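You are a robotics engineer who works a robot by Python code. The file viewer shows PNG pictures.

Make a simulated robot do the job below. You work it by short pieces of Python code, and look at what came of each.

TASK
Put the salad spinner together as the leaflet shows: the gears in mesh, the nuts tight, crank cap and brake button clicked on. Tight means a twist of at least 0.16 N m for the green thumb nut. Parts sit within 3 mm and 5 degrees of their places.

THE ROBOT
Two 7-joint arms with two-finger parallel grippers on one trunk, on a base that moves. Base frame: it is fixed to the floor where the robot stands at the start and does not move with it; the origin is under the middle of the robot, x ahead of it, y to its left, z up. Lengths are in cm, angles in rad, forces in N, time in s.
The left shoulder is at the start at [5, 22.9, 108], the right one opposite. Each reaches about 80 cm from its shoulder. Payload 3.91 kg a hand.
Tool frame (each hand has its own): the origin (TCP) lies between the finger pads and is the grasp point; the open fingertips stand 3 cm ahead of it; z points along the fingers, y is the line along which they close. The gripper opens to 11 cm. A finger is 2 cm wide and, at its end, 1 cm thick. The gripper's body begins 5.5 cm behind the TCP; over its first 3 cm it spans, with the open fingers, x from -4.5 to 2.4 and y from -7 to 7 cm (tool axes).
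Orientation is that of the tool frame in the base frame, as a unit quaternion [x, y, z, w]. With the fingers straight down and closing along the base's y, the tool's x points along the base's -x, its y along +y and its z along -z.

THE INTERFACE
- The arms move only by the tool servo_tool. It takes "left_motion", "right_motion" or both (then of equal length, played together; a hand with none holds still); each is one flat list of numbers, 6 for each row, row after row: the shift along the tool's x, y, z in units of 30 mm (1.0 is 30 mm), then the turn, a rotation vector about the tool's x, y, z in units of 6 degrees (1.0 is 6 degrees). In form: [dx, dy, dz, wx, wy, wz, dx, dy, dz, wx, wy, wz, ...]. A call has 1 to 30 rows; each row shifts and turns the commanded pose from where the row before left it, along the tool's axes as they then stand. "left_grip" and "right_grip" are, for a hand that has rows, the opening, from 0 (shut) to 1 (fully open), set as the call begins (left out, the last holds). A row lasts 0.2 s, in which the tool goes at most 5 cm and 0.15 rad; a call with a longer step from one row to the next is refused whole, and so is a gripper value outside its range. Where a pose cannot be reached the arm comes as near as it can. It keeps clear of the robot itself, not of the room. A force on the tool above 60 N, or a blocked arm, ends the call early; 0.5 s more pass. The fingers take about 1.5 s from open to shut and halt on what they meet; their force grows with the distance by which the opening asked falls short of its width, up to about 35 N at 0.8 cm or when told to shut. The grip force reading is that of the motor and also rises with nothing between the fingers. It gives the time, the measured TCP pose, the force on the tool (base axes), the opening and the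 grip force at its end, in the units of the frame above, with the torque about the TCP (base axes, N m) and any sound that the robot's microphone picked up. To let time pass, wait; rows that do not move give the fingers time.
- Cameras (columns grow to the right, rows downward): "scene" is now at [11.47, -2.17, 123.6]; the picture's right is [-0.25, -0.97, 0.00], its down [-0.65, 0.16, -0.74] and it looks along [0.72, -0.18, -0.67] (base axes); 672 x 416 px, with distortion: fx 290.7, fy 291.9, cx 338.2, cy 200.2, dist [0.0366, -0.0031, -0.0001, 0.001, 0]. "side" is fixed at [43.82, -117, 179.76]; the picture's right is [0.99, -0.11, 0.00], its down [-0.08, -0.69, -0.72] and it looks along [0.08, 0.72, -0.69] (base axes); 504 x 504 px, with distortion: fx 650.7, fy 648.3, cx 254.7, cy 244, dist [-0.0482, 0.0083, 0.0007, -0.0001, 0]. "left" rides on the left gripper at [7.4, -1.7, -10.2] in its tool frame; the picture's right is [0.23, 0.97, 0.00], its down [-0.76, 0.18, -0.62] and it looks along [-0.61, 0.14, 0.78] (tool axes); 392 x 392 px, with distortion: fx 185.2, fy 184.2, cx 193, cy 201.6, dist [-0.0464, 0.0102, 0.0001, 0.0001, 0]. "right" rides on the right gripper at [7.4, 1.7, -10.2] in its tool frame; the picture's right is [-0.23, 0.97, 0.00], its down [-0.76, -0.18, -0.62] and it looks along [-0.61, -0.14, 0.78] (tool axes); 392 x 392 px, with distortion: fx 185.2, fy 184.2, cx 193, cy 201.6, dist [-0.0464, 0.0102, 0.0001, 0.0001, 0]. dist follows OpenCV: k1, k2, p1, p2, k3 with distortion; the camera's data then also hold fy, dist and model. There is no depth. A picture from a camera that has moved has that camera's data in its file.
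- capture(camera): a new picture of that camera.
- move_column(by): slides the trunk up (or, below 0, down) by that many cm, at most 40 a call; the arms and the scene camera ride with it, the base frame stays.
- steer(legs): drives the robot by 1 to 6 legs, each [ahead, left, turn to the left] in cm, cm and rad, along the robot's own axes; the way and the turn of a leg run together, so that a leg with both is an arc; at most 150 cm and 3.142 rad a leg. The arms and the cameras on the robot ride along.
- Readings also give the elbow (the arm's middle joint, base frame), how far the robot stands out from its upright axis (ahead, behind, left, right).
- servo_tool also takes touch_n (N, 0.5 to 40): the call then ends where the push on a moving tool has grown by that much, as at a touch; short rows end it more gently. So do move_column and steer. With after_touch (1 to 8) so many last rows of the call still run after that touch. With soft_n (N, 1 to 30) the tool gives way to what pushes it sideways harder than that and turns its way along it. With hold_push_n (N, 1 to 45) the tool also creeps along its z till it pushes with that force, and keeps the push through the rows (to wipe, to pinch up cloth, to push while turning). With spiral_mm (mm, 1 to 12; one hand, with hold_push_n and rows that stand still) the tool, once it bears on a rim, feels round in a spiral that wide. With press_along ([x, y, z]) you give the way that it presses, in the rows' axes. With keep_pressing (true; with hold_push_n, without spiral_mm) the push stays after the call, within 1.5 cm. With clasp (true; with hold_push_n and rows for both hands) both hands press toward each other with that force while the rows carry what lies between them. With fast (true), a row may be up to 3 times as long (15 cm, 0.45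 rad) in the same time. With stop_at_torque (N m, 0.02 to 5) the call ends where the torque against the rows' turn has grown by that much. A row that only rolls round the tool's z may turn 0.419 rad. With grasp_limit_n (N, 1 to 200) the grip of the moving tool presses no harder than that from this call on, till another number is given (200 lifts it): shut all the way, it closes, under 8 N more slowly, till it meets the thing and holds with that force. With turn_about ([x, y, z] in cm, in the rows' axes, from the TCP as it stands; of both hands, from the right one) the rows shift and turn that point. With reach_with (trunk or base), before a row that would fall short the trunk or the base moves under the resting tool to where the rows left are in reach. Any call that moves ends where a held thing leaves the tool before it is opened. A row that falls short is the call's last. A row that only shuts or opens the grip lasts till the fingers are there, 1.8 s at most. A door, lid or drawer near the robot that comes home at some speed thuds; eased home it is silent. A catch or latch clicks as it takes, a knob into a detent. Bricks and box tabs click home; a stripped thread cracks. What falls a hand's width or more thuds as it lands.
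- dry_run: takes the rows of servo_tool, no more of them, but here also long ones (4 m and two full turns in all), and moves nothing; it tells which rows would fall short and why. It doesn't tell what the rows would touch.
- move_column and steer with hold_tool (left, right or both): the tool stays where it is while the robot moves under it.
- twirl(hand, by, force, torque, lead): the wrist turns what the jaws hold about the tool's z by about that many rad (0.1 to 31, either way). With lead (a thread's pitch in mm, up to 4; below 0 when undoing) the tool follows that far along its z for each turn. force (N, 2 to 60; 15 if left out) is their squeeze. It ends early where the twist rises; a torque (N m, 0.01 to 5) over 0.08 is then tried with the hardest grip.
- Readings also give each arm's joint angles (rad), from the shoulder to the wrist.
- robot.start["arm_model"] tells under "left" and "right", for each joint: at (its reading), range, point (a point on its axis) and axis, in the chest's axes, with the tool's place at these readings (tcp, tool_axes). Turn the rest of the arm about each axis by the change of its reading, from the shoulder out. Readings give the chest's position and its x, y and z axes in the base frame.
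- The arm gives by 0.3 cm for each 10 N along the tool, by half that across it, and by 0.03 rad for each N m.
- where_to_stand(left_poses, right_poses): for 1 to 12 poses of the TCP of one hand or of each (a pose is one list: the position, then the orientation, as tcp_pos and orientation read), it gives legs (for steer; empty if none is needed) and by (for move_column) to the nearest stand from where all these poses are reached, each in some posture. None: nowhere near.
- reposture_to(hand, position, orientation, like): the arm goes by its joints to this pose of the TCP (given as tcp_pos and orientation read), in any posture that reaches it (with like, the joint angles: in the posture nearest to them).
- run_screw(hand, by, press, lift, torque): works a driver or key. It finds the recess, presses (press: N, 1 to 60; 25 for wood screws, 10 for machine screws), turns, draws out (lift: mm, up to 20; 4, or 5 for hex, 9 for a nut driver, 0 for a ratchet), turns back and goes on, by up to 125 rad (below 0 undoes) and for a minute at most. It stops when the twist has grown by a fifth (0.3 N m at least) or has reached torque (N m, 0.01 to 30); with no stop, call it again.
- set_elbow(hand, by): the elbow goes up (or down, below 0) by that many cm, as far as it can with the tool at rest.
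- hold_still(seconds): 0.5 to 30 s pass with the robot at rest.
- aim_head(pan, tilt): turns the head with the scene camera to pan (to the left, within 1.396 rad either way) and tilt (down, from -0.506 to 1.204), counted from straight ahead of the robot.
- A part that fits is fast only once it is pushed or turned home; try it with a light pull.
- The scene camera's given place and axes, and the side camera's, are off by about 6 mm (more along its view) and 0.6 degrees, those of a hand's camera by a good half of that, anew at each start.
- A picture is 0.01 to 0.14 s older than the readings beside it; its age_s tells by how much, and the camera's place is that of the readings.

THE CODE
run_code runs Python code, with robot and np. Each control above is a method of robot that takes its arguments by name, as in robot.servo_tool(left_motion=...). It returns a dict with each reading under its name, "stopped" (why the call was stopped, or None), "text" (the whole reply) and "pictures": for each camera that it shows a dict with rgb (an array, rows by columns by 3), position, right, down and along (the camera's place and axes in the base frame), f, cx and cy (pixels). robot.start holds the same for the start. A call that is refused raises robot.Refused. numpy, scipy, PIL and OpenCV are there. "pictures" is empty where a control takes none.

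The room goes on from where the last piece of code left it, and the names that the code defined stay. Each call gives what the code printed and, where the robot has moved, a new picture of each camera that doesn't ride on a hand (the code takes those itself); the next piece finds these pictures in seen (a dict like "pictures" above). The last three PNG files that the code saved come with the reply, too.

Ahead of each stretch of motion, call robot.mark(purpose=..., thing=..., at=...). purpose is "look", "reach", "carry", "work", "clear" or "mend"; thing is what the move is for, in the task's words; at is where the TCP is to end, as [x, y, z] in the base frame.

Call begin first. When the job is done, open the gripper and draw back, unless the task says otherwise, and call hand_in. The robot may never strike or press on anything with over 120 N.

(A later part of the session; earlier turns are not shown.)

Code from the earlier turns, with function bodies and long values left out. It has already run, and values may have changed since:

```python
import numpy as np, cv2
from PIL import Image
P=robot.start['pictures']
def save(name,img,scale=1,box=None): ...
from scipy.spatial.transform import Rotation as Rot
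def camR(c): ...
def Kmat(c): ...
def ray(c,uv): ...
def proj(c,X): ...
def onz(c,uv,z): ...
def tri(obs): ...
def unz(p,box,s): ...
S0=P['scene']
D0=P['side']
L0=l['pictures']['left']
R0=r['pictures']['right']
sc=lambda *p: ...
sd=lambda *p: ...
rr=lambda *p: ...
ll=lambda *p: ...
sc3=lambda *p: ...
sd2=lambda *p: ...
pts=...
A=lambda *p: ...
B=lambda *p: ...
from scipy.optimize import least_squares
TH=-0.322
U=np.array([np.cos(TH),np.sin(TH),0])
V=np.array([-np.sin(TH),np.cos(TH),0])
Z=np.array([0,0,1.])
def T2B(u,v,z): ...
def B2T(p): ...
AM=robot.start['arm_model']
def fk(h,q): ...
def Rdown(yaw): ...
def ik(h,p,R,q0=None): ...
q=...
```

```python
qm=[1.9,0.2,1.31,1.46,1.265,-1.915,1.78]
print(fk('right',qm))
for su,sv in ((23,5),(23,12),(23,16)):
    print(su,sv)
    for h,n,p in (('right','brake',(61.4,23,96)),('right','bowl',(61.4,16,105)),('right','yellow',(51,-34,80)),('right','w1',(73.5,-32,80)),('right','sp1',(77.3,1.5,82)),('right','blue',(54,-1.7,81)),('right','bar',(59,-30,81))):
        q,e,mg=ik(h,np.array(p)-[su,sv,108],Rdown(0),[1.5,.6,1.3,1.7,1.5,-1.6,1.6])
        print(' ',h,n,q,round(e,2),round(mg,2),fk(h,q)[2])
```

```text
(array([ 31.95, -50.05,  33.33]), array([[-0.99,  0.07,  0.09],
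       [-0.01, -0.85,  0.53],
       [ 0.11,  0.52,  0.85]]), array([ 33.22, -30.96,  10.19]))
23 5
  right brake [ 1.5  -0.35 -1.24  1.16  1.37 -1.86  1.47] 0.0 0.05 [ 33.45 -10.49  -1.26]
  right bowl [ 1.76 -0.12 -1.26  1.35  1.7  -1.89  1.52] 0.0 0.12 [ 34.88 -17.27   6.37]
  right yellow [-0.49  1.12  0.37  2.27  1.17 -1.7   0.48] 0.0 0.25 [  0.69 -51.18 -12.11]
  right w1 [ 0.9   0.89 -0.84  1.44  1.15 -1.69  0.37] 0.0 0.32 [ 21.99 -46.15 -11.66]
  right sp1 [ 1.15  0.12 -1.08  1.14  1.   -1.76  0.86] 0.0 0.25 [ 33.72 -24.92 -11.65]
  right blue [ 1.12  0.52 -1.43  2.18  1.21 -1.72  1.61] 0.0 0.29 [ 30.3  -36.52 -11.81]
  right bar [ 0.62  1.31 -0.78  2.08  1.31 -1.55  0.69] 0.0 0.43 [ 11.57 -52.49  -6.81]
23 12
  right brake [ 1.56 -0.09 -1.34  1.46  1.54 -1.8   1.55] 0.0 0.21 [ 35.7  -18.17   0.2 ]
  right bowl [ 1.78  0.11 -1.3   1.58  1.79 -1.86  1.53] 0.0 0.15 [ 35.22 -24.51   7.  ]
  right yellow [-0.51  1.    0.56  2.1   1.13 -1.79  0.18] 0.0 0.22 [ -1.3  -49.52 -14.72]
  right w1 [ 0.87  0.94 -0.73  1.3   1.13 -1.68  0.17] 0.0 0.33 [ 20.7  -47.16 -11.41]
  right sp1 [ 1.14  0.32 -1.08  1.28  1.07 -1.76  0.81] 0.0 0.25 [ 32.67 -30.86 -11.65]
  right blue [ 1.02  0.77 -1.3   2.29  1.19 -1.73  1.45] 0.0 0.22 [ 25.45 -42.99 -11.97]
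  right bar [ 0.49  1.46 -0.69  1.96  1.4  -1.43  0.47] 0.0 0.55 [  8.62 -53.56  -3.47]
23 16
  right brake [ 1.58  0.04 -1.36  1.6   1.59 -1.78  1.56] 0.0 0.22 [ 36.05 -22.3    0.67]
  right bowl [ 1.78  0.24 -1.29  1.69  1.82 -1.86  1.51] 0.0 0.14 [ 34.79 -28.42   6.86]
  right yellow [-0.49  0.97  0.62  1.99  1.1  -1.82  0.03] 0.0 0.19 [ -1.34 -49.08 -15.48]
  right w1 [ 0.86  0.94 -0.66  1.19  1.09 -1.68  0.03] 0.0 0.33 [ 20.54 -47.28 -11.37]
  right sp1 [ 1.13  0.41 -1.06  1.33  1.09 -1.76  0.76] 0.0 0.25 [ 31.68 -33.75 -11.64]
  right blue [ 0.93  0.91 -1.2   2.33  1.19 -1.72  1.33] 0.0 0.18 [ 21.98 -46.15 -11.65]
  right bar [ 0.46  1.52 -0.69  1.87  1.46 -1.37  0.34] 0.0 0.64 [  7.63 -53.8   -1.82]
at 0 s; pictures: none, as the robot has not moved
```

```python
robot.mark(purpose="reach",thing="the table with the salad spinner parts",at=list(T2B(64.7,13,110)))
o=robot.steer(legs=[[25.04,9.33,-0.319]])
print(o['text'])
o=robot.aim_head(pan=-0.12,tilt=0.88)
print(o['text'])
print(o['pictures'].keys())
```

```text
time: 2.1
left_tcp_pos: [65.6, -7.66, 110.1]
left_orientation: [0.158, 0.988, 0.0, -0.001]
left_wrist_force: [-0.1, 0.1, 0.4]
left_torque: [0.01, -0.03, 0.03]
left_grip_width: 10.99
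left_gripper_force: 0.1
left_joint angles: [1.901, 0.199, -1.311, 1.464, -1.265, 1.915, -1.78]
left_elbow: [66.89, 20.48, 118.56]
right_tcp_pos: [45.1, -47.01, 106.68]
right_orientation: [0.158, 0.987, 0.0, 0.0]
right_wrist_force: [-0.2, 0.3, 0.8]
right_torque: [0.0, 0.0, -0.02]
right_grip_width: 11.01
right_gripper_force: 0.1
right_joint angles: [0.127, 2.094, 0.049, 1.84, 2.121, -1.602, 0.257]
right_elbow: [15.23, -43.6, 123.96]
trunk travel left (down, up): [-30.0, 20.3]
robot x, y, heading: [26.2, 5.08, -0.317]
stands out: [46.1, 29.5, 33.5, 56.6]
chest position: [26.06, 5.3, 108.02]
chest axes: [[0.95, -0.3122, -0.0002], [0.3122, 0.95, 0.0], [0.0002, 0.0, 1.0]]
head pan, tilt: [-0.25, 0.731]
time: 3.2
left_tcp_pos: [65.65, -7.65, 110.12]
left_orientation: [0.158, 0.988, 0.0, -0.001]
left_wrist_force: [0.4, -0.3, -0.2]
left_torque: [0.02, -0.01, 0.01]
left_grip_width: 10.99
left_gripper_force: 0.1
left_joint angles: [1.901, 0.199, -1.311, 1.464, -1.265, 1.915, -1.78]
left_elbow: [67.04, 20.4, 118.4]
right_tcp_pos: [45.14, -47.0, 106.69]
right_orientation: [0.158, 0.987, 0.0, 0.0]
right_wrist_force: [0.4, -0.3, -0.1]
right_torque: [-0.01, -0.01, 0.03]
right_grip_width: 11.01
right_gripper_force: 0.2
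right_joint angles: [0.127, 2.094, 0.049, 1.84, 2.121, -1.602, 0.257]
right_elbow: [15.24, -43.39, 123.79]
trunk travel left (down, up): [-30.0, 20.3]
robot x, y, heading: [26.34, 5.32, -0.321]
stands out: [46.1, 29.5, 33.5, 56.6]
chest position: [26.11, 5.31, 108.02]
chest axes: [[0.9499, -0.3125, 0.0], [0.3125, 0.9499, 0.0], [0.0, 0.0, 1.0]]
head pan, tilt: [-0.119, 0.878]
dict_keys([])
at 3 s; pictures: scene, side
```

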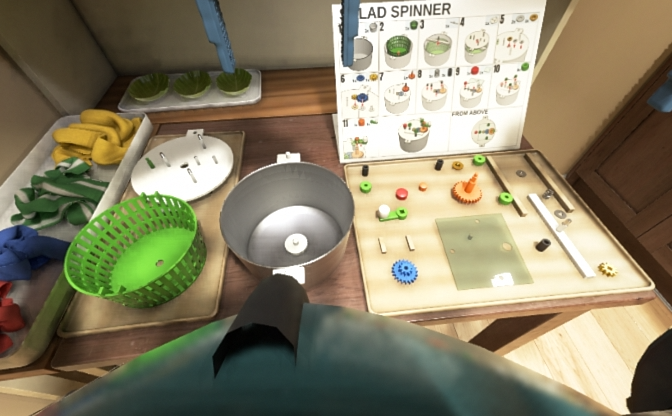

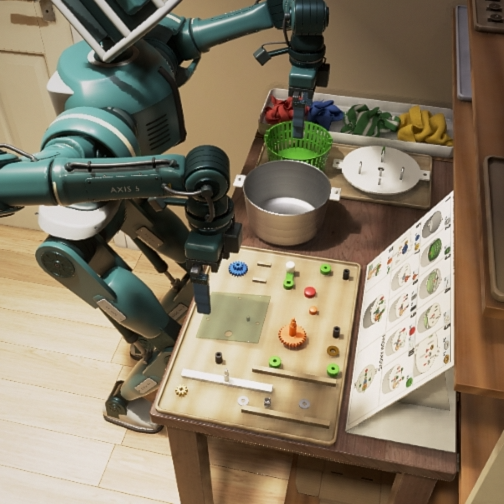

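```python
S1=seen['scene'];D1=seen['side']
L1=robot.capture(camera='left')['pictures']['left'];R1=robot.capture(camera='right')['pictures']['right']
save('a.png',S1['rgb'],6,(328,0,552,168))
save('b.png',S1['rgb'],5,(55,120,365,315))
save('c.png',L1['rgb'],4,(40,20,350,250))
print({a:b for a,b in S1.items() if a!='rgb'})
```

```text
{'position': array([ 36.21,   0.92, 122.35]), 'right': array([-0.42, -0.91,  0.  ]), 'down': array([-0.7 ,  0.33, -0.64]), 'along': array([ 0.58, -0.27, -0.77]), 'f': 290.7, 'cx': 338.2, 'cy': 200.2, 'fy': 291.9, 'dist': array([ 0.04, -0.  , -0.  ,  0.  ,  0.  ]), 'model': 'radial', 'age_s': 0.09}
at 3 s; pictures: a.png, b.png, c.png
```

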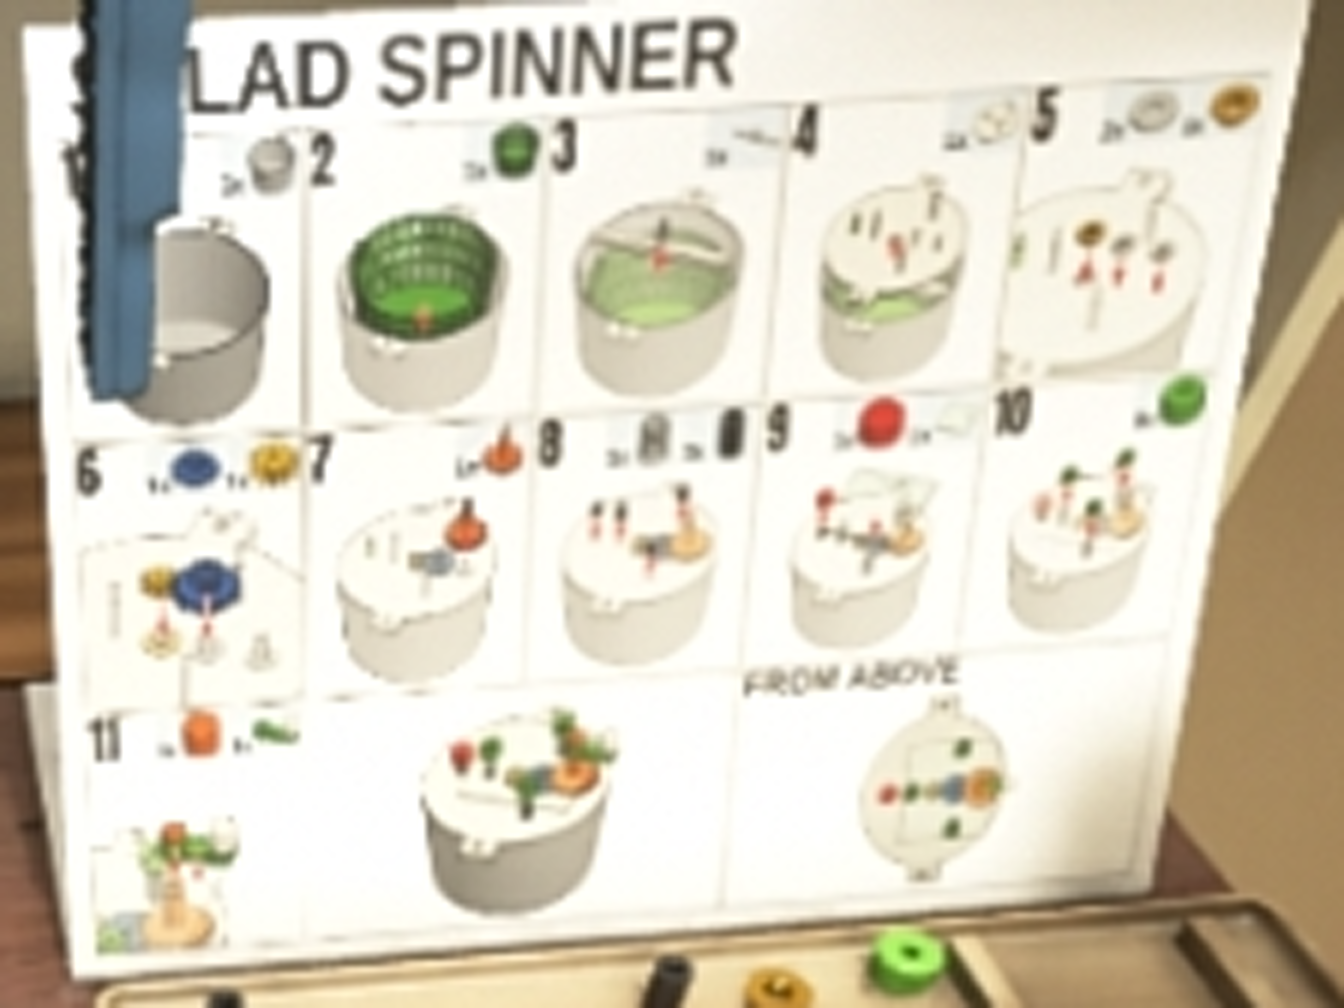

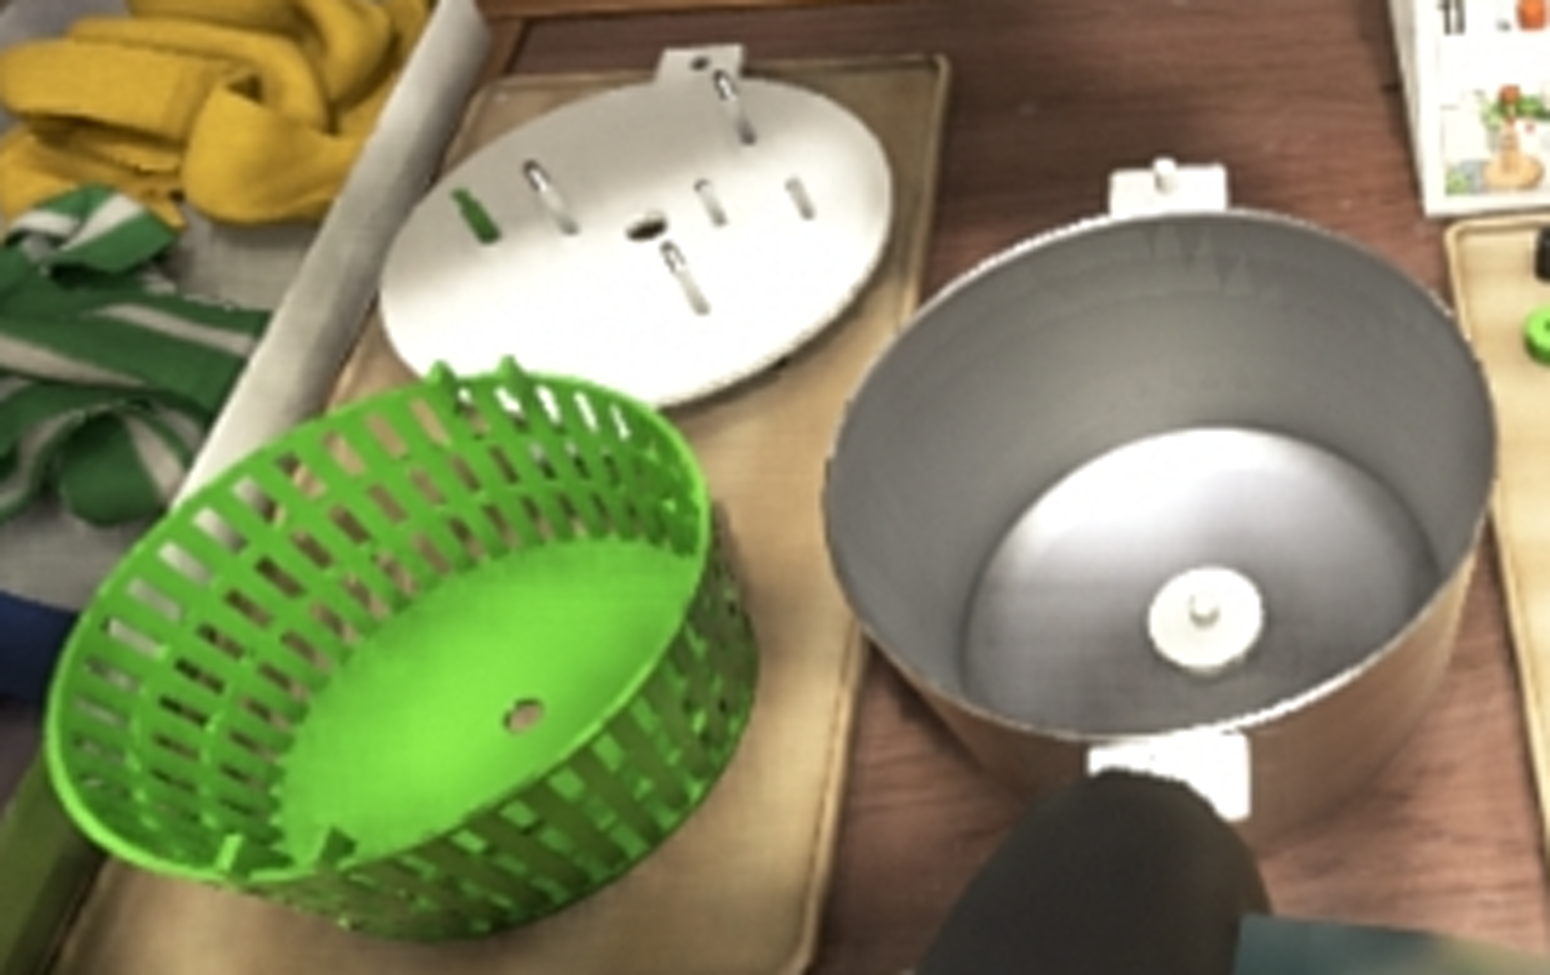

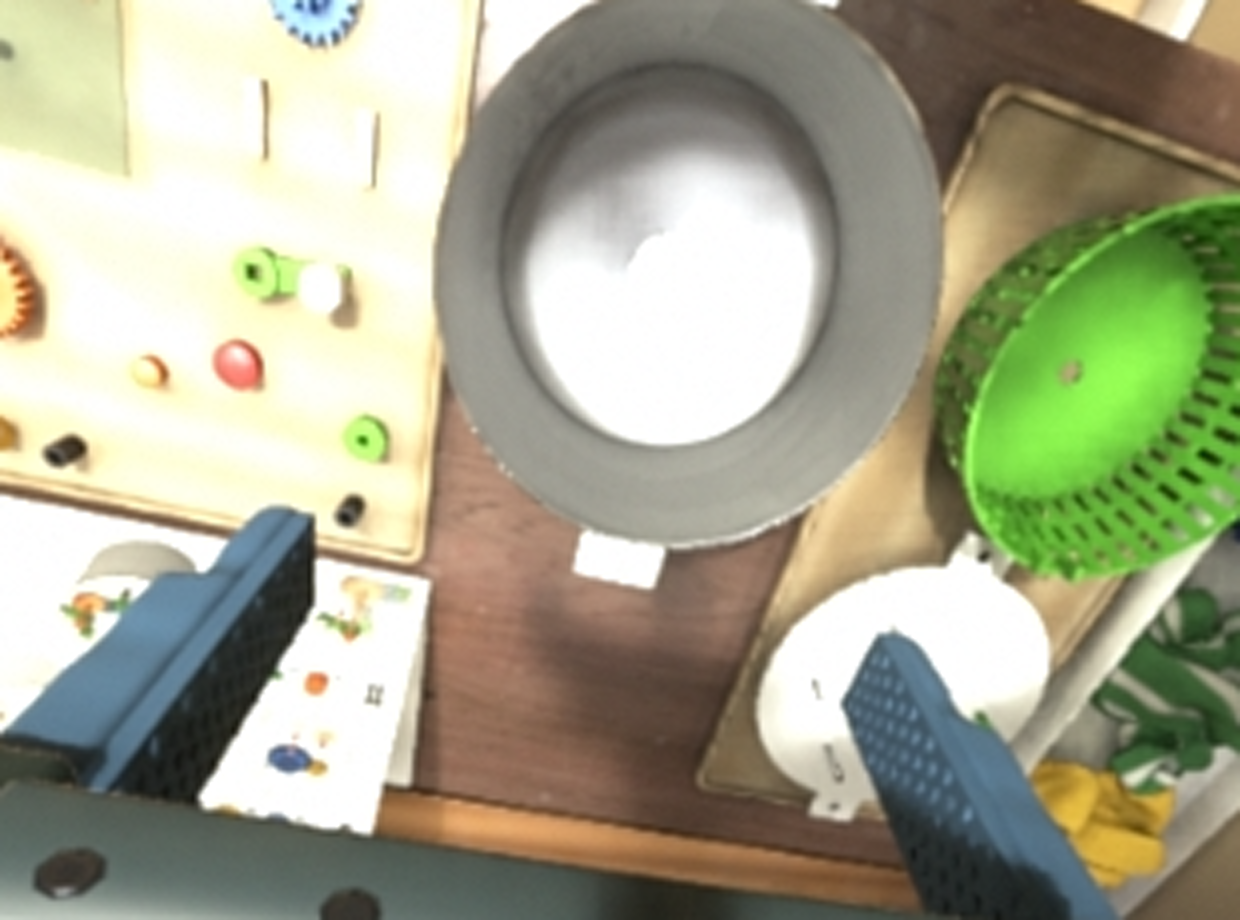

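```python
np.set_printoptions(precision=3,suppress=True,linewidth=150)
def pose(o,h): return np.array(o[h+'_tcp_pos'],float),Rot.from_quat(o[h+'_orientation']).as_matrix()
print(o['left_tcp_pos'],o['left_orientation'],o['right_orientation'])
for oo,cams in ((robot.start,{'left':L0,'right':R0}),(robot.start,{'left':P['left'],'right':P['right']}),(o,{'left':L1,'right':R1})):
    for h in ('left','right'):
        p,R=pose(oo,h);c=cams[h]
        print(h,R.T@(c['position']-p),R.T@c['right'],R.T@c['along'])
for i in range(3):
    c=robot.capture(camera='left')['pictures']['left'];print(c['position'],c['right'],c['along'],np.abs(c['rgb'].astype(int)-L1['rgb']).mean())
save('a.png',R1['rgb'],4,(40,20,350,250))
save('b.png',S1['rgb'],5,(340,140,660,320))
save('c.png',L1['rgb'],3)
```

```text
[65.65, -7.65, 110.12] [0.158, 0.988, 0.0, -0.001] [0.158, 0.987, 0.0, 0.0]
left [  7.6   -1.6  -10.23] [0.227 0.974 0.002] [-0.609  0.141  0.781]
right [  7.52   1.45 -10.21] [-0.228  0.974 -0.001] [-0.607 -0.142  0.782]
left [  7.6   -1.6  -10.23] [0.227 0.974 0.002] [-0.609  0.141  0.781]
right [  7.52   1.45 -10.21] [-0.228  0.974 -0.001] [-0.607 -0.142  0.782]
left [  7.428  -1.74  -10.135] [0.227 0.974 0.   ] [-0.609  0.142  0.781]
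right [  7.241   1.568 -10.07 ] [-0.227  0.974 -0.002] [-0.608 -0.14   0.782]
[ 58.07  -6.99 120.27] [ 0.088  0.996 -0.   ] [ 0.621 -0.055 -0.782] 6.651583975426905
[ 58.07  -6.99 120.27] [ 0.088  0.996 -0.   ] [ 0.621 -0.055 -0.782] 1.4842079689018464
[ 58.07  -6.99 120.27] [ 0.088  0.996 -0.   ] [ 0.621 -0.055 -0.782] 7.13585702137998
at 3 s; pictures: a.png, b.png, c.png
```

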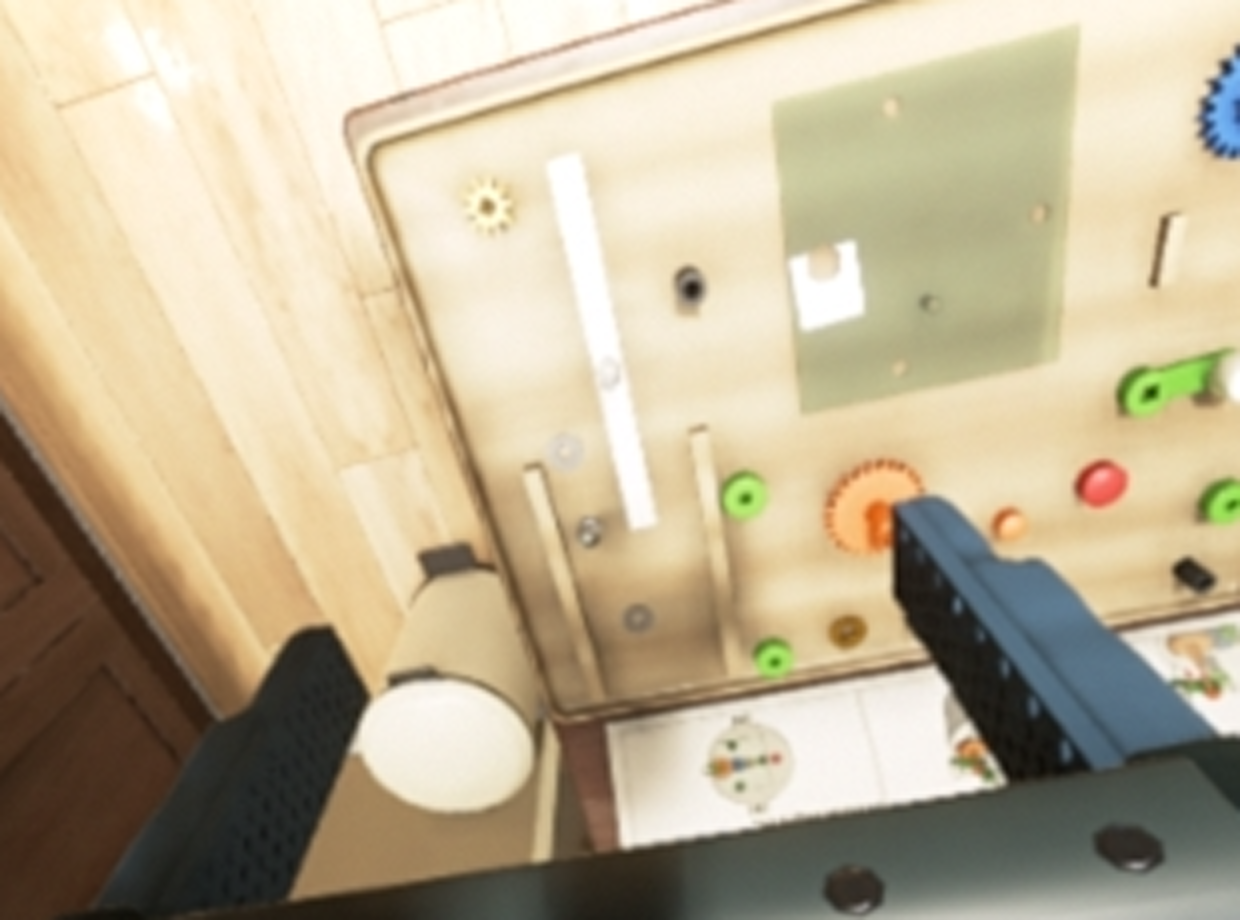

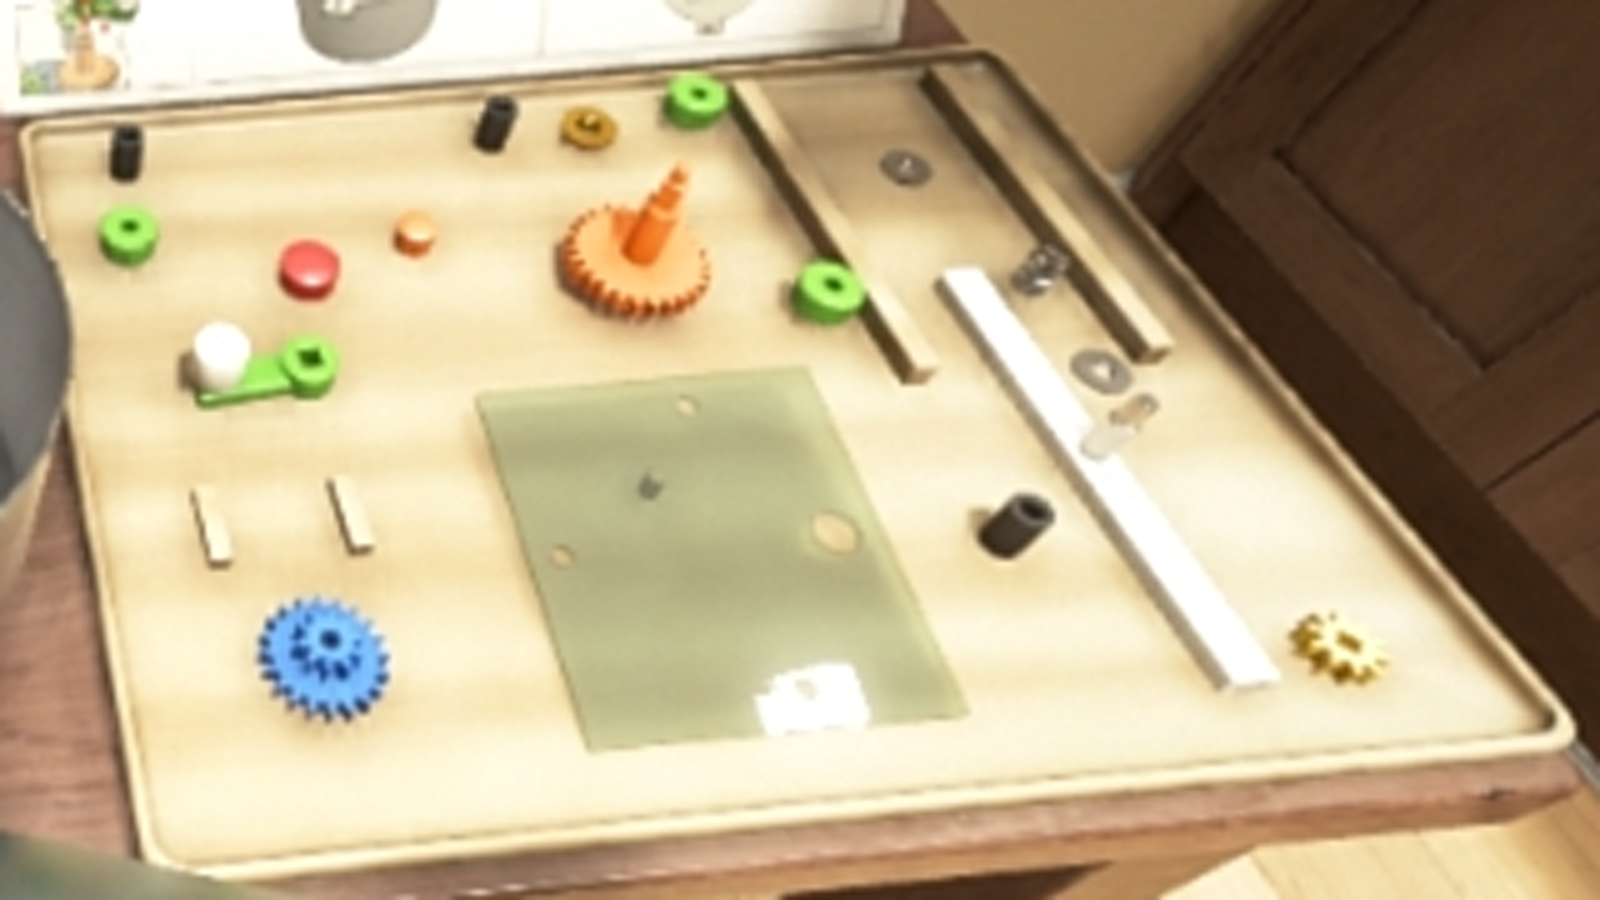

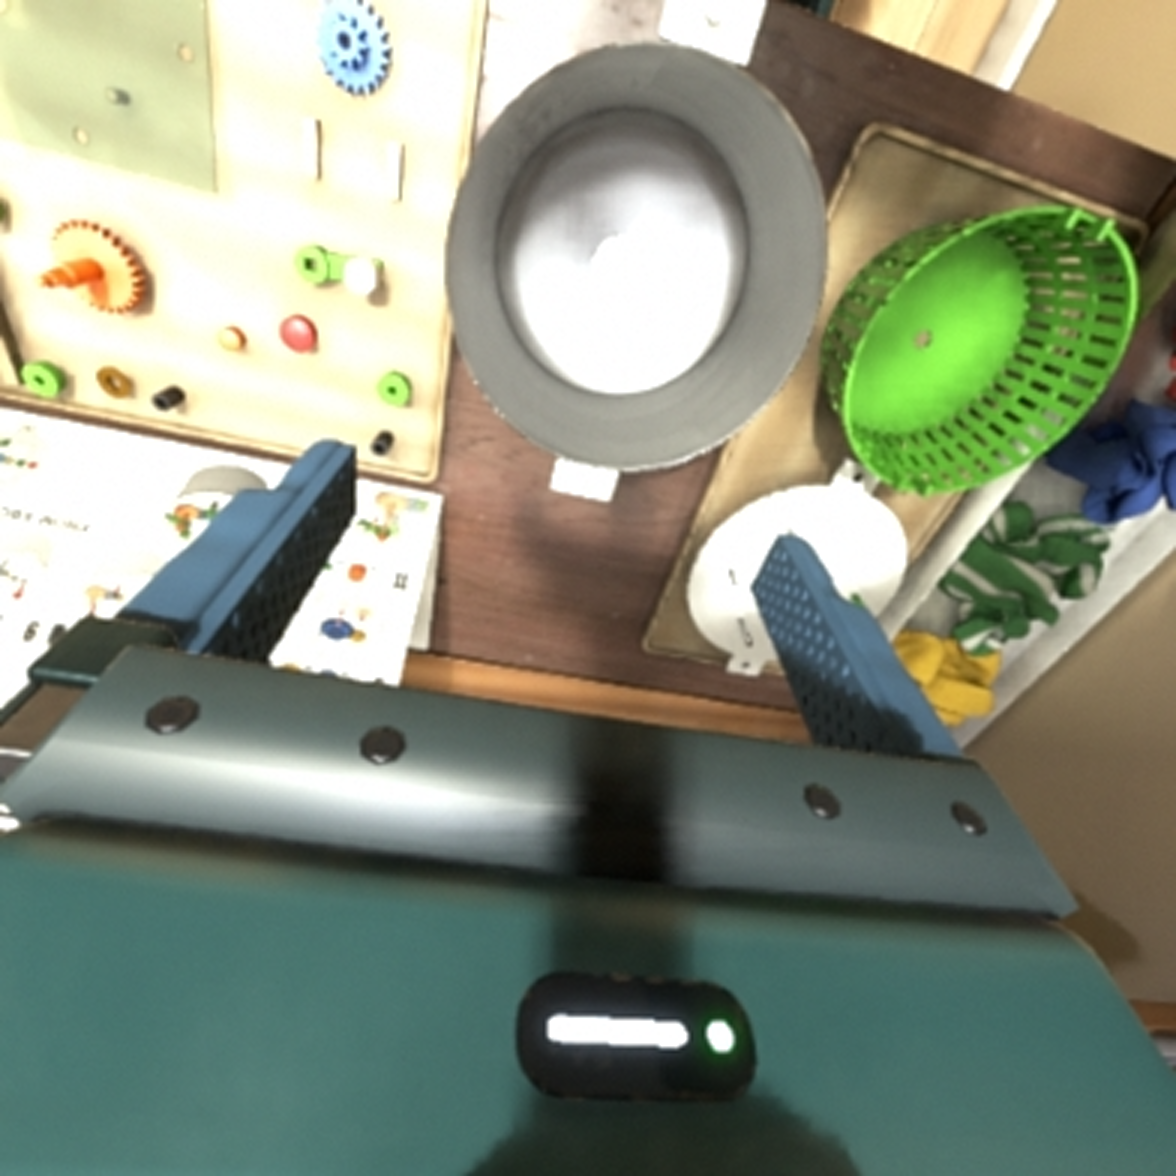

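```python
def orth(M):
    u,s,vt=np.linalg.svd(M); return u@vt
def mount0(h):
    s=1 if h=='left' else -1
    r=np.array([s*0.2274,0.9738,0]);a=np.array([-0.6085,s*0.1417,0.7812]);d=np.cross(a,r)
    return np.array([7.4,-s*1.7,-10.2]),orth(np.stack([r,d,a],1))
MOUNT={h:np.zeros(6) for h in ('left','right','scene','side')}
def mk(c,p,R):
    d={k:c[k] for k in ('f','fy','cx','cy','dist','rgb')}
    d.update(position=p,right=R[:,0],down=R[:,1],along=R[:,2]);return d
def toolcam(h,c,m=None):
    m=MOUNT[h] if m is None else m
    t,R=mount0(h);return mk(c,t+m[:3],Rot.from_rotvec(m[3:]).as_matrix()@R)
def zoom(c,box,s,pts=(),lines=(),grid=10,gamma=1,col=(255,0,0)):
    x0,y0,x1,y1=[int(b) for b in box];img=c['rgb']
    H,W=img.shape[:2];pad=200
    im=np.pad(img,((pad,pad),(pad,pad),(0,0)))[y0+pad:y1+pad,x0+pad:x1+pad]
    if gamma!=1: im=(255*(im/255.)**gamma).astype(np.uint8)
    im=np.ascontiguousarray(cv2.resize(im,None,fx=s,fy=s,interpolation=cv2.INTER_CUBIC))
    f=lambda p:((p[0]-x0+.5)*s-.5,(p[1]-y0+.5)*s-.5)
    if grid:
        for x in range((x0//grid+1)*grid,x1,grid):
            X=int(round(f((x,0))[0]));cv2.line(im,(X,0),(X,8),(255,0,255),1);cv2.putText(im,str(x),(X-12,20),0,.4,(255,0,255),1)
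        for y in range((y0//grid+1)*grid,y1,grid):
            Y=int(round(f((0,y))[1]));cv2.line(im,(0,Y),(8,Y),(255,0,255),1);cv2.putText(im,str(y),(10,Y+4),0,.4,(255,0,255),1)
    for p in pts:
        X,Y=f(p);cv2.drawMarker(im,(int(round(X)),int(round(Y))),col,cv2.MARKER_CROSS,9,1)
    for L in lines:
        q=np.array([f(p) for p in L]);cv2.polylines(im,[np.round(q*16).astype(np.int32)],False,col,1,cv2.LINE_AA,4)
    return im
def show(name,*ims):
    H=max(i.shape[0] for i in ims)
    Image.fromarray(np.hstack([np.pad(i,((0,H-i.shape[0]),(0,4),(0,0))) for i in ims])).save(name)
def fingerlines(w,zt=3,z0=-3):
    return [np.array([[-1,s*w/2,z0],[-1,s*w/2,zt],[1,s*w/2,zt],[1,s*w/2,z0]]) for s in(-1,1)]+[np.array([[1,s*w/2,zt],[1,s*(w/2+1),zt],[1,s*(w/2+1),zt-1]]) for s in(-1,1)]
for h,c,n in (('left',L1,'a.png'),('right',R1,'b.png')):
    tc=toolcam(h,c);Ls=[proj(tc,x) for x in fingerlines(11)]
    ims=[]
    for i in (0,1):
        m=Ls[i][1:3].mean(0);ims.append(zoom(c,(m[0]-35,m[1]-25,m[0]+35,m[1]+55),10,lines=Ls,gamma=.6))
    show(n,*ims)
```

```text
at 3 s; pictures: a.png, b.png
```

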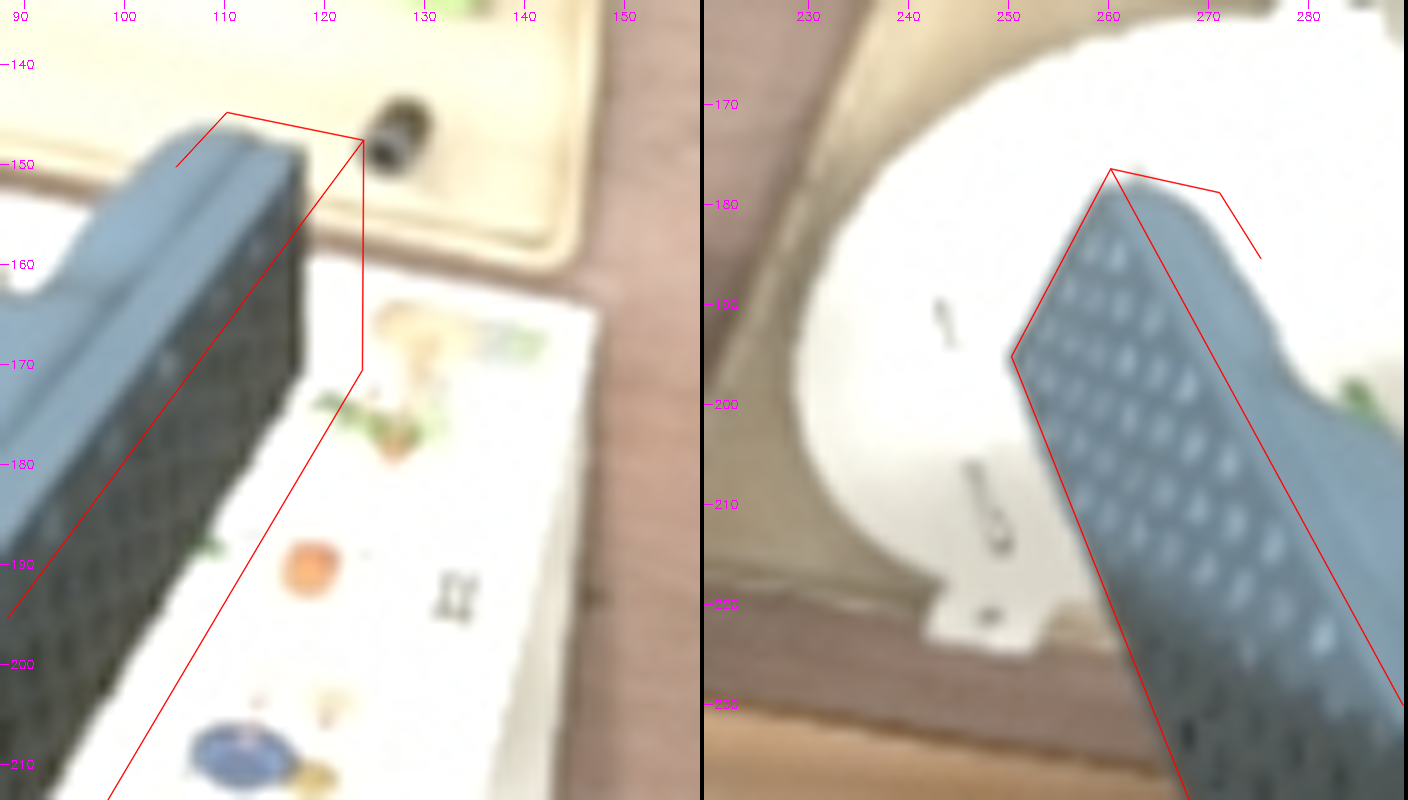

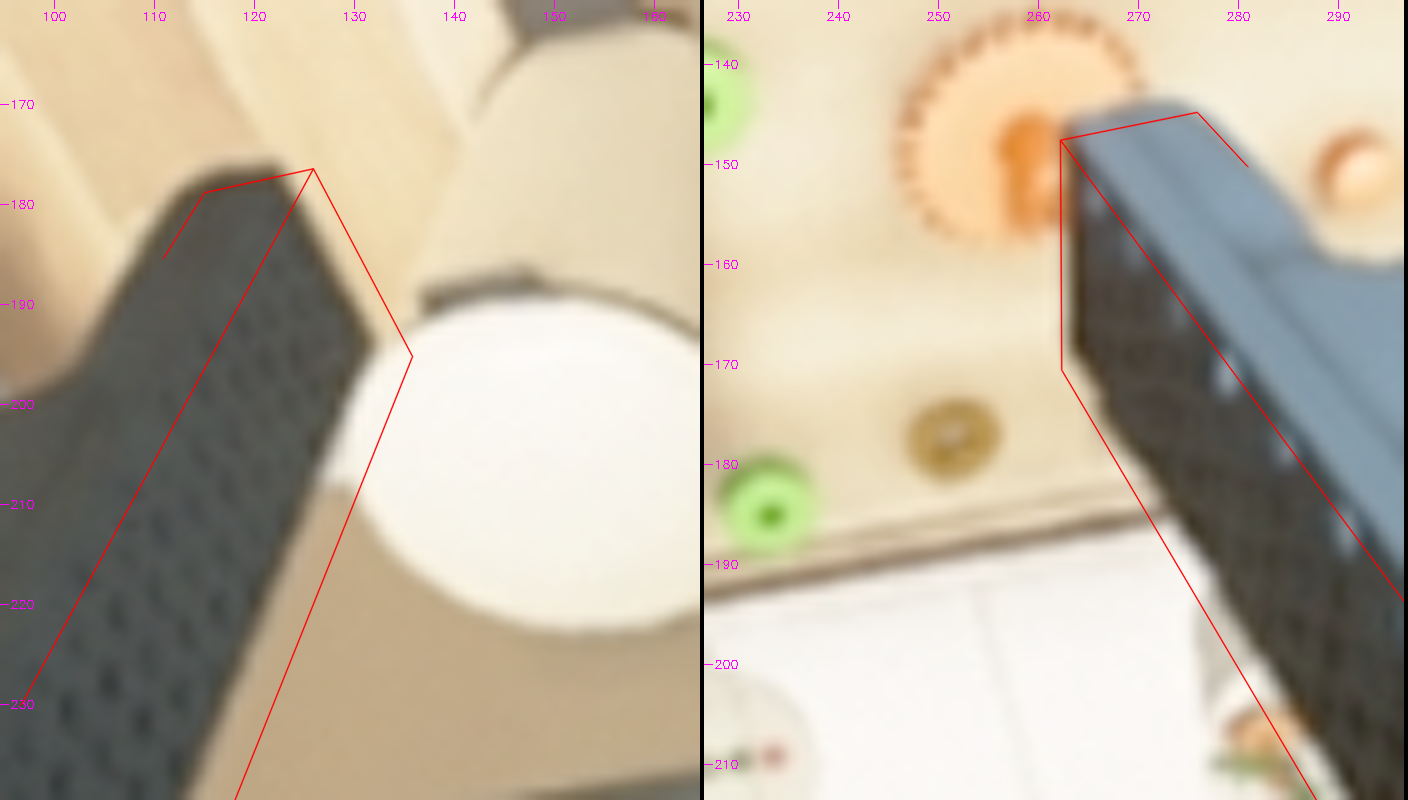

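```python
from scipy.sparse import lil_matrix
VIEWS={};OBS=[];FOBS=[]
def addview(n,kind,c,o=None):
    if kind in('left','right'):
        p,R=pose(o,kind);VIEWS[n]=dict(kind=kind,c=c,p=p,R=R,e=np.zeros(6),w=o[kind+'_grip_width'])
    else: VIEWS[n]=dict(kind=kind,c=c,p=np.array(c['position'],float),R=camR(c),e=np.zeros(6))
def cam(n,m=None,e=None):
    v=VIEWS[n];k=v['kind'];m=MOUNT[k] if m is None else m;e=v['e'] if e is None else e
    p=v['p']+e[:3];R=Rot.from_rotvec(e[3:]).as_matrix()@v['R']
    if k in('left','right'): t,Q=mount0(k)
    else: t,Q=np.zeros(3),np.eye(3)
    return mk(v['c'],p+R@(t+m[:3]),R@Rot.from_rotvec(m[3:]).as_matrix()@Q)
def fproj(c,X):
    R=np.stack([c['right'],c['down'],c['along']],1);Y=(np.array(X,float)-c['position'])@R
    x=Y[...,0]/Y[...,2];y=Y[...,1]/Y[...,2];r2=x*x+y*y;k1,k2,p1,p2,k3=c['dist'];g=1+k1*r2+k2*r2*r2+k3*r2**3
    return np.stack([c['f']*(x*g+2*p1*x*y+p2*(r2+2*x*x))+c['cx'],c['fy']*(y*g+p1*(r2+2*y*y)+2*p2*x*y)+c['cy']],-1)
addview('S0','scene',S0);addview('S1','scene',S1);addview('D0','side',D0)
addview('L0','left',L0,robot.start);addview('R0','right',R0,robot.start);addview('L1','left',L1,o);addview('R1','right',R1,o)
def ob(name,view,p,box=(0,0),s=1,sig=.45): OBS.append((name,view,np.array(unz(p,box,s)),sig))
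nm={id(S0):'S0',id(D0):'D0',id(L0):'L0',id(R0):'R0'}
for k,oo in list(pts.items()):
    if k in('leafTL','bowlpinF','plF','bartip','barN','barF','knob'): continue
    for c,uv in oo: OBS.append((k,nm[id(c)],np.array(uv),.5))
ob('plF','S0',(541,290),(325,145),5);ob('plF','D0',(561,466),(145,230),5);ob('plF','L0',(52,307),(0,0),2.5)
for k,p in dict(blue=(330,638),yellow=(1350,642),nutA=(129,227),nutB=(702,94),nutC=(834,285),red=(309,262),cap=(415,228),sp1=(126,132),sp2=(502,105),sp3=(1033,510),brass=(590,123),w1=(905,167),w2=(1101,371),crankhub=(311,357),orangetip=(682,164),plbig=(834,531),plF=(686,405),plL=(561,556),plN=(808,689)).items(): ob(k,'S1',p,(340,140),5)
for k,p in dict(yellow=(488,206),nutB=(773,662),nutC=(744,498),red=(1103,484),cap=(1012,525),sp3=(691,289),brass=(847,632),w1=(638,618),w2=(565,451),crankhub=(1151,394),plbig=(823,262),plF=(899,368),plL=(1040,213),plN=(891,106)).items(): ob(k,'R1',p,(40,20),4)
for k,p in dict(blue=(345,40),nutA=(392,390),nutB=(40,380),red=(296,333),cap=(230,339),sp1=(380,447),sp2=(161,401),brass=(113,382),crankhub=(311,264),plF=(81,135),plL=(184,52),orangetip=(41,283),baskethole=(924,339),lidholeF=(744,663),bowlpinN=(712,19)).items(): ob(k,'L1',p,(0,0),3)
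for k,p in dict(baskethole=(523,715),lidholeF=(701,63),postN=(703,310),postF=(748,139),postL=(571,230),postLtip=(531,163),postNtip=(669,245),pinO=(808,215),pinB=(719,221),bowlpinF=(1163,165)).items(): ob(k,'S1',p,(55,120),5)
ob('baskethole','L0',(563,532),(0,0),2.5);ob('bowlpinF','S0',(897,120),(115,110),5);ob('bowlpinF','D0',(557,402),(225,110),5)
FOBS+= [('left',10.99,1,-1,(118.2,148.6)),('left',10.99,-1,-1,(118.0,170.7)),('left',10.99,1,1,(259.3,177.9)),('left',10.99,-1,1,(249.8,195.5)),
('right',11.0,1,-1,(122.3,175.9)),('right',11.0,-1,-1,(132.2,194.2)),('right',11.0,1,1,(262.8,146.0)),('right',11.0,-1,1,(263.3,168.3))]
PT={};FP=np.array([0,1.,3.])
def BA(verbose=True):
    global FP
    cnt={}
    for k,v,uv,s in OBS: cnt.setdefault(k,[]).append((cam(v),uv))
    names=[k for k in cnt if len(cnt[k])>1];vs=sorted({v for k,v,_,_ in OBS if k in names});ks=list(MOUNT)
    for k in names:
        if k not in PT: PT[k]=tri(cnt[k])[0]
    x0=np.concatenate([MOUNT[k] for k in ks]+[FP]+[VIEWS[v]['e'] for v in vs]+[PT[k] for k in names]);nv=27+6*len(vs)
    byv={v:[(names.index(k),uv,s,k) for k,vv,uv,s in OBS if vv==v and k in names] for v in vs}
    def f(x,rep=False):
        M={k:x[6*i:6*i+6] for i,k in enumerate(ks)};fp=x[24:27];X=x[nv:].reshape(-1,3);r=[]
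        for i,v in enumerate(vs):
            e=x[27+6*i:33+6*i];kd=VIEWS[v]['kind'];c=cam(v,M[kd],e);b=byv[v]
            d=fproj(c,X[[a[0] for a in b]])-np.array([a[1] for a in b]);z=d/np.array([a[2] for a in b])[:,None]
            r.append((z/np.sqrt(1+z*z/9)**.5).ravel())
            if rep: print(v,'rms %.2f'%np.sqrt((d**2).mean()),e,[(a[3],dd.round(1).tolist()) for a,dd in zip(b,d) if np.abs(dd).max()>2.5*a[2]])
            r.append(e/(np.r_[[.035]*3,[.0012]*3] if kd in('left','right') else np.r_[[.12]*3,[.002]*3]))
        for k in ks: r.append(M[k]/(np.r_[[.3]*3,[.006]*3] if k in('left','right') else np.r_[[.6]*3,[.01]*3]))
        tcs={h:toolcam(h,L0,M[h]) for h in('left','right')}
        for h,w,sx,sy,uv in FOBS:
            d=fproj(tcs[h],[sx*fp[1],sy*(w/2+fp[0]),fp[2]])-uv;r.append(d/.35)
            if rep and np.abs(d).max()>.6: print('finger',h,w,sx,sy,d)
        r.append((fp-[0,1,3])/[.2,.06,.06]);return np.concatenate(r)
    s=least_squares(f,x0,x_scale='jac',max_nfev=30);x=s.x
    for i,k in enumerate(ks): MOUNT[k]=x[6*i:6*i+6]
    FP=x[24:27]
    for i,v in enumerate(vs): VIEWS[v]['e']=x[27+6*i:33+6*i]
    for i,k in enumerate(names): PT[k]=x[nv+3*i:nv+3*i+3]
    sd_=np.sqrt(np.diag(np.linalg.inv(s.jac.T@s.jac)))
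    if verbose:
        f(x,True)
        for i,k in enumerate(ks): print(k,MOUNT[k],'+-',sd_[6*i:6*i+6])
        print('FP',FP,sd_[24:27])
    return {k:sd_[nv+3*i:nv+3*i+3] for i,k in enumerate(names)}
SD=BA()
for k in PT: print(k,B2T(PT[k]).round(2),SD[k].round(2))
```

```text
D0 rms 0.24 [ 0.002  0.005  0.001 -0.     0.    -0.   ] []
L0 rms 0.37 [-0.018  0.004 -0.001  0.     0.001 -0.   ] []
L1 rms 0.23 [ 0.011 -0.008  0.001 -0.001 -0.001  0.   ] []
R0 rms 0.39 [ 0.004  0.013  0.007  0.001 -0.    -0.   ] [('blue', [0.1, 1.5])]
R1 rms 0.19 [ 0.003 -0.008 -0.005 -0.     0.    -0.   ] []
S0 rms 0.25 [ 0.026  0.022 -0.01  -0.001 -0.     0.   ] []
S1 rms 0.22 [-0.028 -0.036 -0.006  0.     0.    -0.   ] []
left [ 0.065  0.101  0.116 -0.008 -0.    -0.001] +- [0.099 0.05  0.148 0.002 0.003 0.002]
right [-0.032  0.046  0.026 -0.004 -0.008 -0.   ] +- [0.099 0.055 0.147 0.003 0.003 0.002]
scene [ 0.443  0.151  0.481 -0.007  0.003 -0.003] +- [0.177 0.215 0.189 0.004 0.003 0.003]
side [ 0.027 -0.121  0.077 -0.005  0.001  0.005] +- [0.415 0.423 0.345 0.004 0.004 0.003]
FP [0.172 0.96  2.991] [0.065 0.015 0.059]
blue [54.3  -1.66 78.37] [0.12 0.08 0.21]
yellow [ 51.2  -34.29  77.71] [0.11 0.09 0.23]
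nutA [73.04  1.61 78.08] [0.15 0.1  0.23]
nutB [ 77.92 -24.39  78.19] [0.14 0.11 0.23]
nutC [ 66.86 -24.91  78.2 ] [0.13 0.1  0.22]
red [70.69 -5.37 77.62] [0.14 0.09 0.22]
cap [ 72.1  -10.14  77.52] [0.14 0.09 0.22]
sp1 [77.56  0.99 78.85] [0.16 0.1  0.24]
sp2 [ 77.37 -15.21  78.95] [0.14 0.11 0.22]
sp3 [ 56.24 -26.14  79.03] [0.11 0.09 0.22]
brass [ 77.37 -19.54  77.34] [0.14 0.11 0.23]
w1 [ 73.76 -32.13  76.87] [0.14 0.12 0.23]
w2 [ 62.72 -33.87  76.92] [0.12 0.11 0.23]
spring [ 67.23 -33.57  78.34] [0.14 0.12 0.24]
crankhub [65.88 -4.06 77.92] [0.13 0.09 0.22]
orangetip [ 69.18 -17.91  83.26] [0.12 0.1  0.21]
plbig [ 56.68 -20.03  77.83] [0.12 0.09 0.21]
plN [ 51.55 -16.75  77.21] [0.11 0.08 0.21]
plL [ 56.71 -10.49  77.86] [0.12 0.08 0.21]
plpeg [ 59.61 -14.95  77.21] [0.13 0.1  0.22]
bowlpinN [50.83 16.14 88.25] [0.12 0.08 0.21]
lidholeF [93.39 38.62 78.64] [0.29 0.17 0.31]
postN [77.24 35.62 78.61] [0.25 0.16 0.29]
postF [87.66 35.6  78.53] [0.27 0.16 0.3 ]
postL [82.47 41.88 78.57] [0.28 0.18 0.31]
postLtip [82.17 41.63 82.46] [0.27 0.18 0.3 ]
postNtip [77.12 35.47 82.34] [0.25 0.15 0.28]
pinO [82.39 32.3  78.57] [0.25 0.15 0.29]
pinB [82.46 35.93 78.53] [0.26 0.16 0.3 ]
plF [ 61.82 -16.82  78.5 ] [0.12 0.09 0.21]
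baskethole [60.46 38.67 77.3 ] [0.21 0.18 0.33]
bowlpinF [72.89 16.05 88.18] [0.18 0.11 0.22]
at 3 s; pictures: none, as the robot has not moved
```

```python
def circ(C,r,n=None,N=72,a0=0,a1=2*np.pi):
    t=np.linspace(a0,a1,N+1);e1,e2=U,V
    if n is not None:
        n=np.array(n)/np.linalg.norm(n);e1=U-n*(U@n);e1/=np.linalg.norm(e1);e2=np.cross(n,e1)
    return np.array(C)+r*(np.cos(t)[:,None]*e1+np.sin(t)[:,None]*e2)
def fitcirc(obs,C,r):
    # obs: list of (cam, pixel list); level circle
    def f(x):
        out=[]
        for c,px in obs:
            L=fproj(c,circ(x[:3],x[3],N=720));px=np.array(px,float)
            i=np.argmin(((px[:,None]-L[None,:-1])**2).sum(2),1);t=L[i+1]-L[i];t/=np.linalg.norm(t,axis=1)[:,None]
            d=px-L[i];out.append(d[:,0]*t[:,1]-d[:,1]*t[:,0])
        return np.concatenate(out)
    s=least_squares(f,np.r_[C,r],loss='soft_l1',f_scale=.5);return s.x[:3],s.x[3],np.sqrt((s.fun**2).mean())
z1=lambda L:[unz(p,(55,120),5) for p in L]; z2=lambda L:[unz(p,(0,0),3) for p in L]; z3=lambda L:[unz(p,(225,110),5) for p in L]; z4=lambda L:[unz(p,(115,110),5) for p in L]
BK=fitcirc([(cam('S1'),z1([(47,730),(72,630),(170,515),(300,425),(600,383),(710,500),(680,632),(560,752),(400,845),(150,870),(80,815)])),
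 (cam('L1'),z2([(845,410),(870,330),(960,235),(1050,206),(1138,295),(1100,385),(1020,462),(870,470)])),
 (cam('D0'),z3([(197,155),(370,50),(540,150),(370,250),(260,222),(480,225)]))],T2B(60.5,38.7,85),8)
print('basket rim',B2T(BK[0]),BK[1:])
BW=fitcirc([(cam('S1'),z1([(826,490),(900,328),(1050,232),(1300,222),(1450,305),(1497,430),(1455,585),(1330,697),(1040,737),(900,660)])),
 (cam('L1'),z2([(446,270),(480,145),(560,70),(780,92),(828,220),(790,370),(700,455),(500,425)])),
 (cam('D0'),z3([(90,375),(310,250),(531,395),(310,530),(170,490),(460,490)]))],T2B(61.9,16,87.5),9.5)
print('bowl rim',B2T(BW[0]),BW[1:])
LD=fitcirc([(cam('S1'),z1([(380,280),(430,182),(550,110),(820,97),(892,195),(850,292),(750,372)])),
 (cam('D0'),z3([(780,179),(780,420),(650,203),(920,220),(650,385),(920,392)])),
 (cam('L1'),z2([(688,590),(720,520),(790,486),(906,550),(700,635)]))],T2B(82.4,38.6,78.5),9.5)
print('lid rim',B2T(LD[0]),LD[1:])
for n,v,box,s in (('a.png','S1',(55,120,365,315),5),('b.png','D0',(225,110,445,255),6),('c.png','L1',(140,0,392,240),5)):
    c=cam(v);show(n,zoom(c,box,s,lines=[fproj(c,circ(x[0],x[1])) for x in (BK,BW,LD)]+[fproj(c,circ(np.r_[BK[0][:2],77.3],6.6)),fproj(c,circ(np.r_[BW[0][:2],76.8],7.6))],grid=20))
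```

```text
basket rim [60.641 38.873 84.594] (np.float64(8.516746257679396), np.float64(0.8829390433757629))
bowl rim [61.722 16.144 87.341] (np.float64(9.951256734855491), np.float64(1.1051631870309442))
lid rim [82.247 38.892 78.515] (np.float64(10.12480559197255), np.float64(0.6743681196246538))
at 3 s; pictures: a.png, b.png, c.png
```

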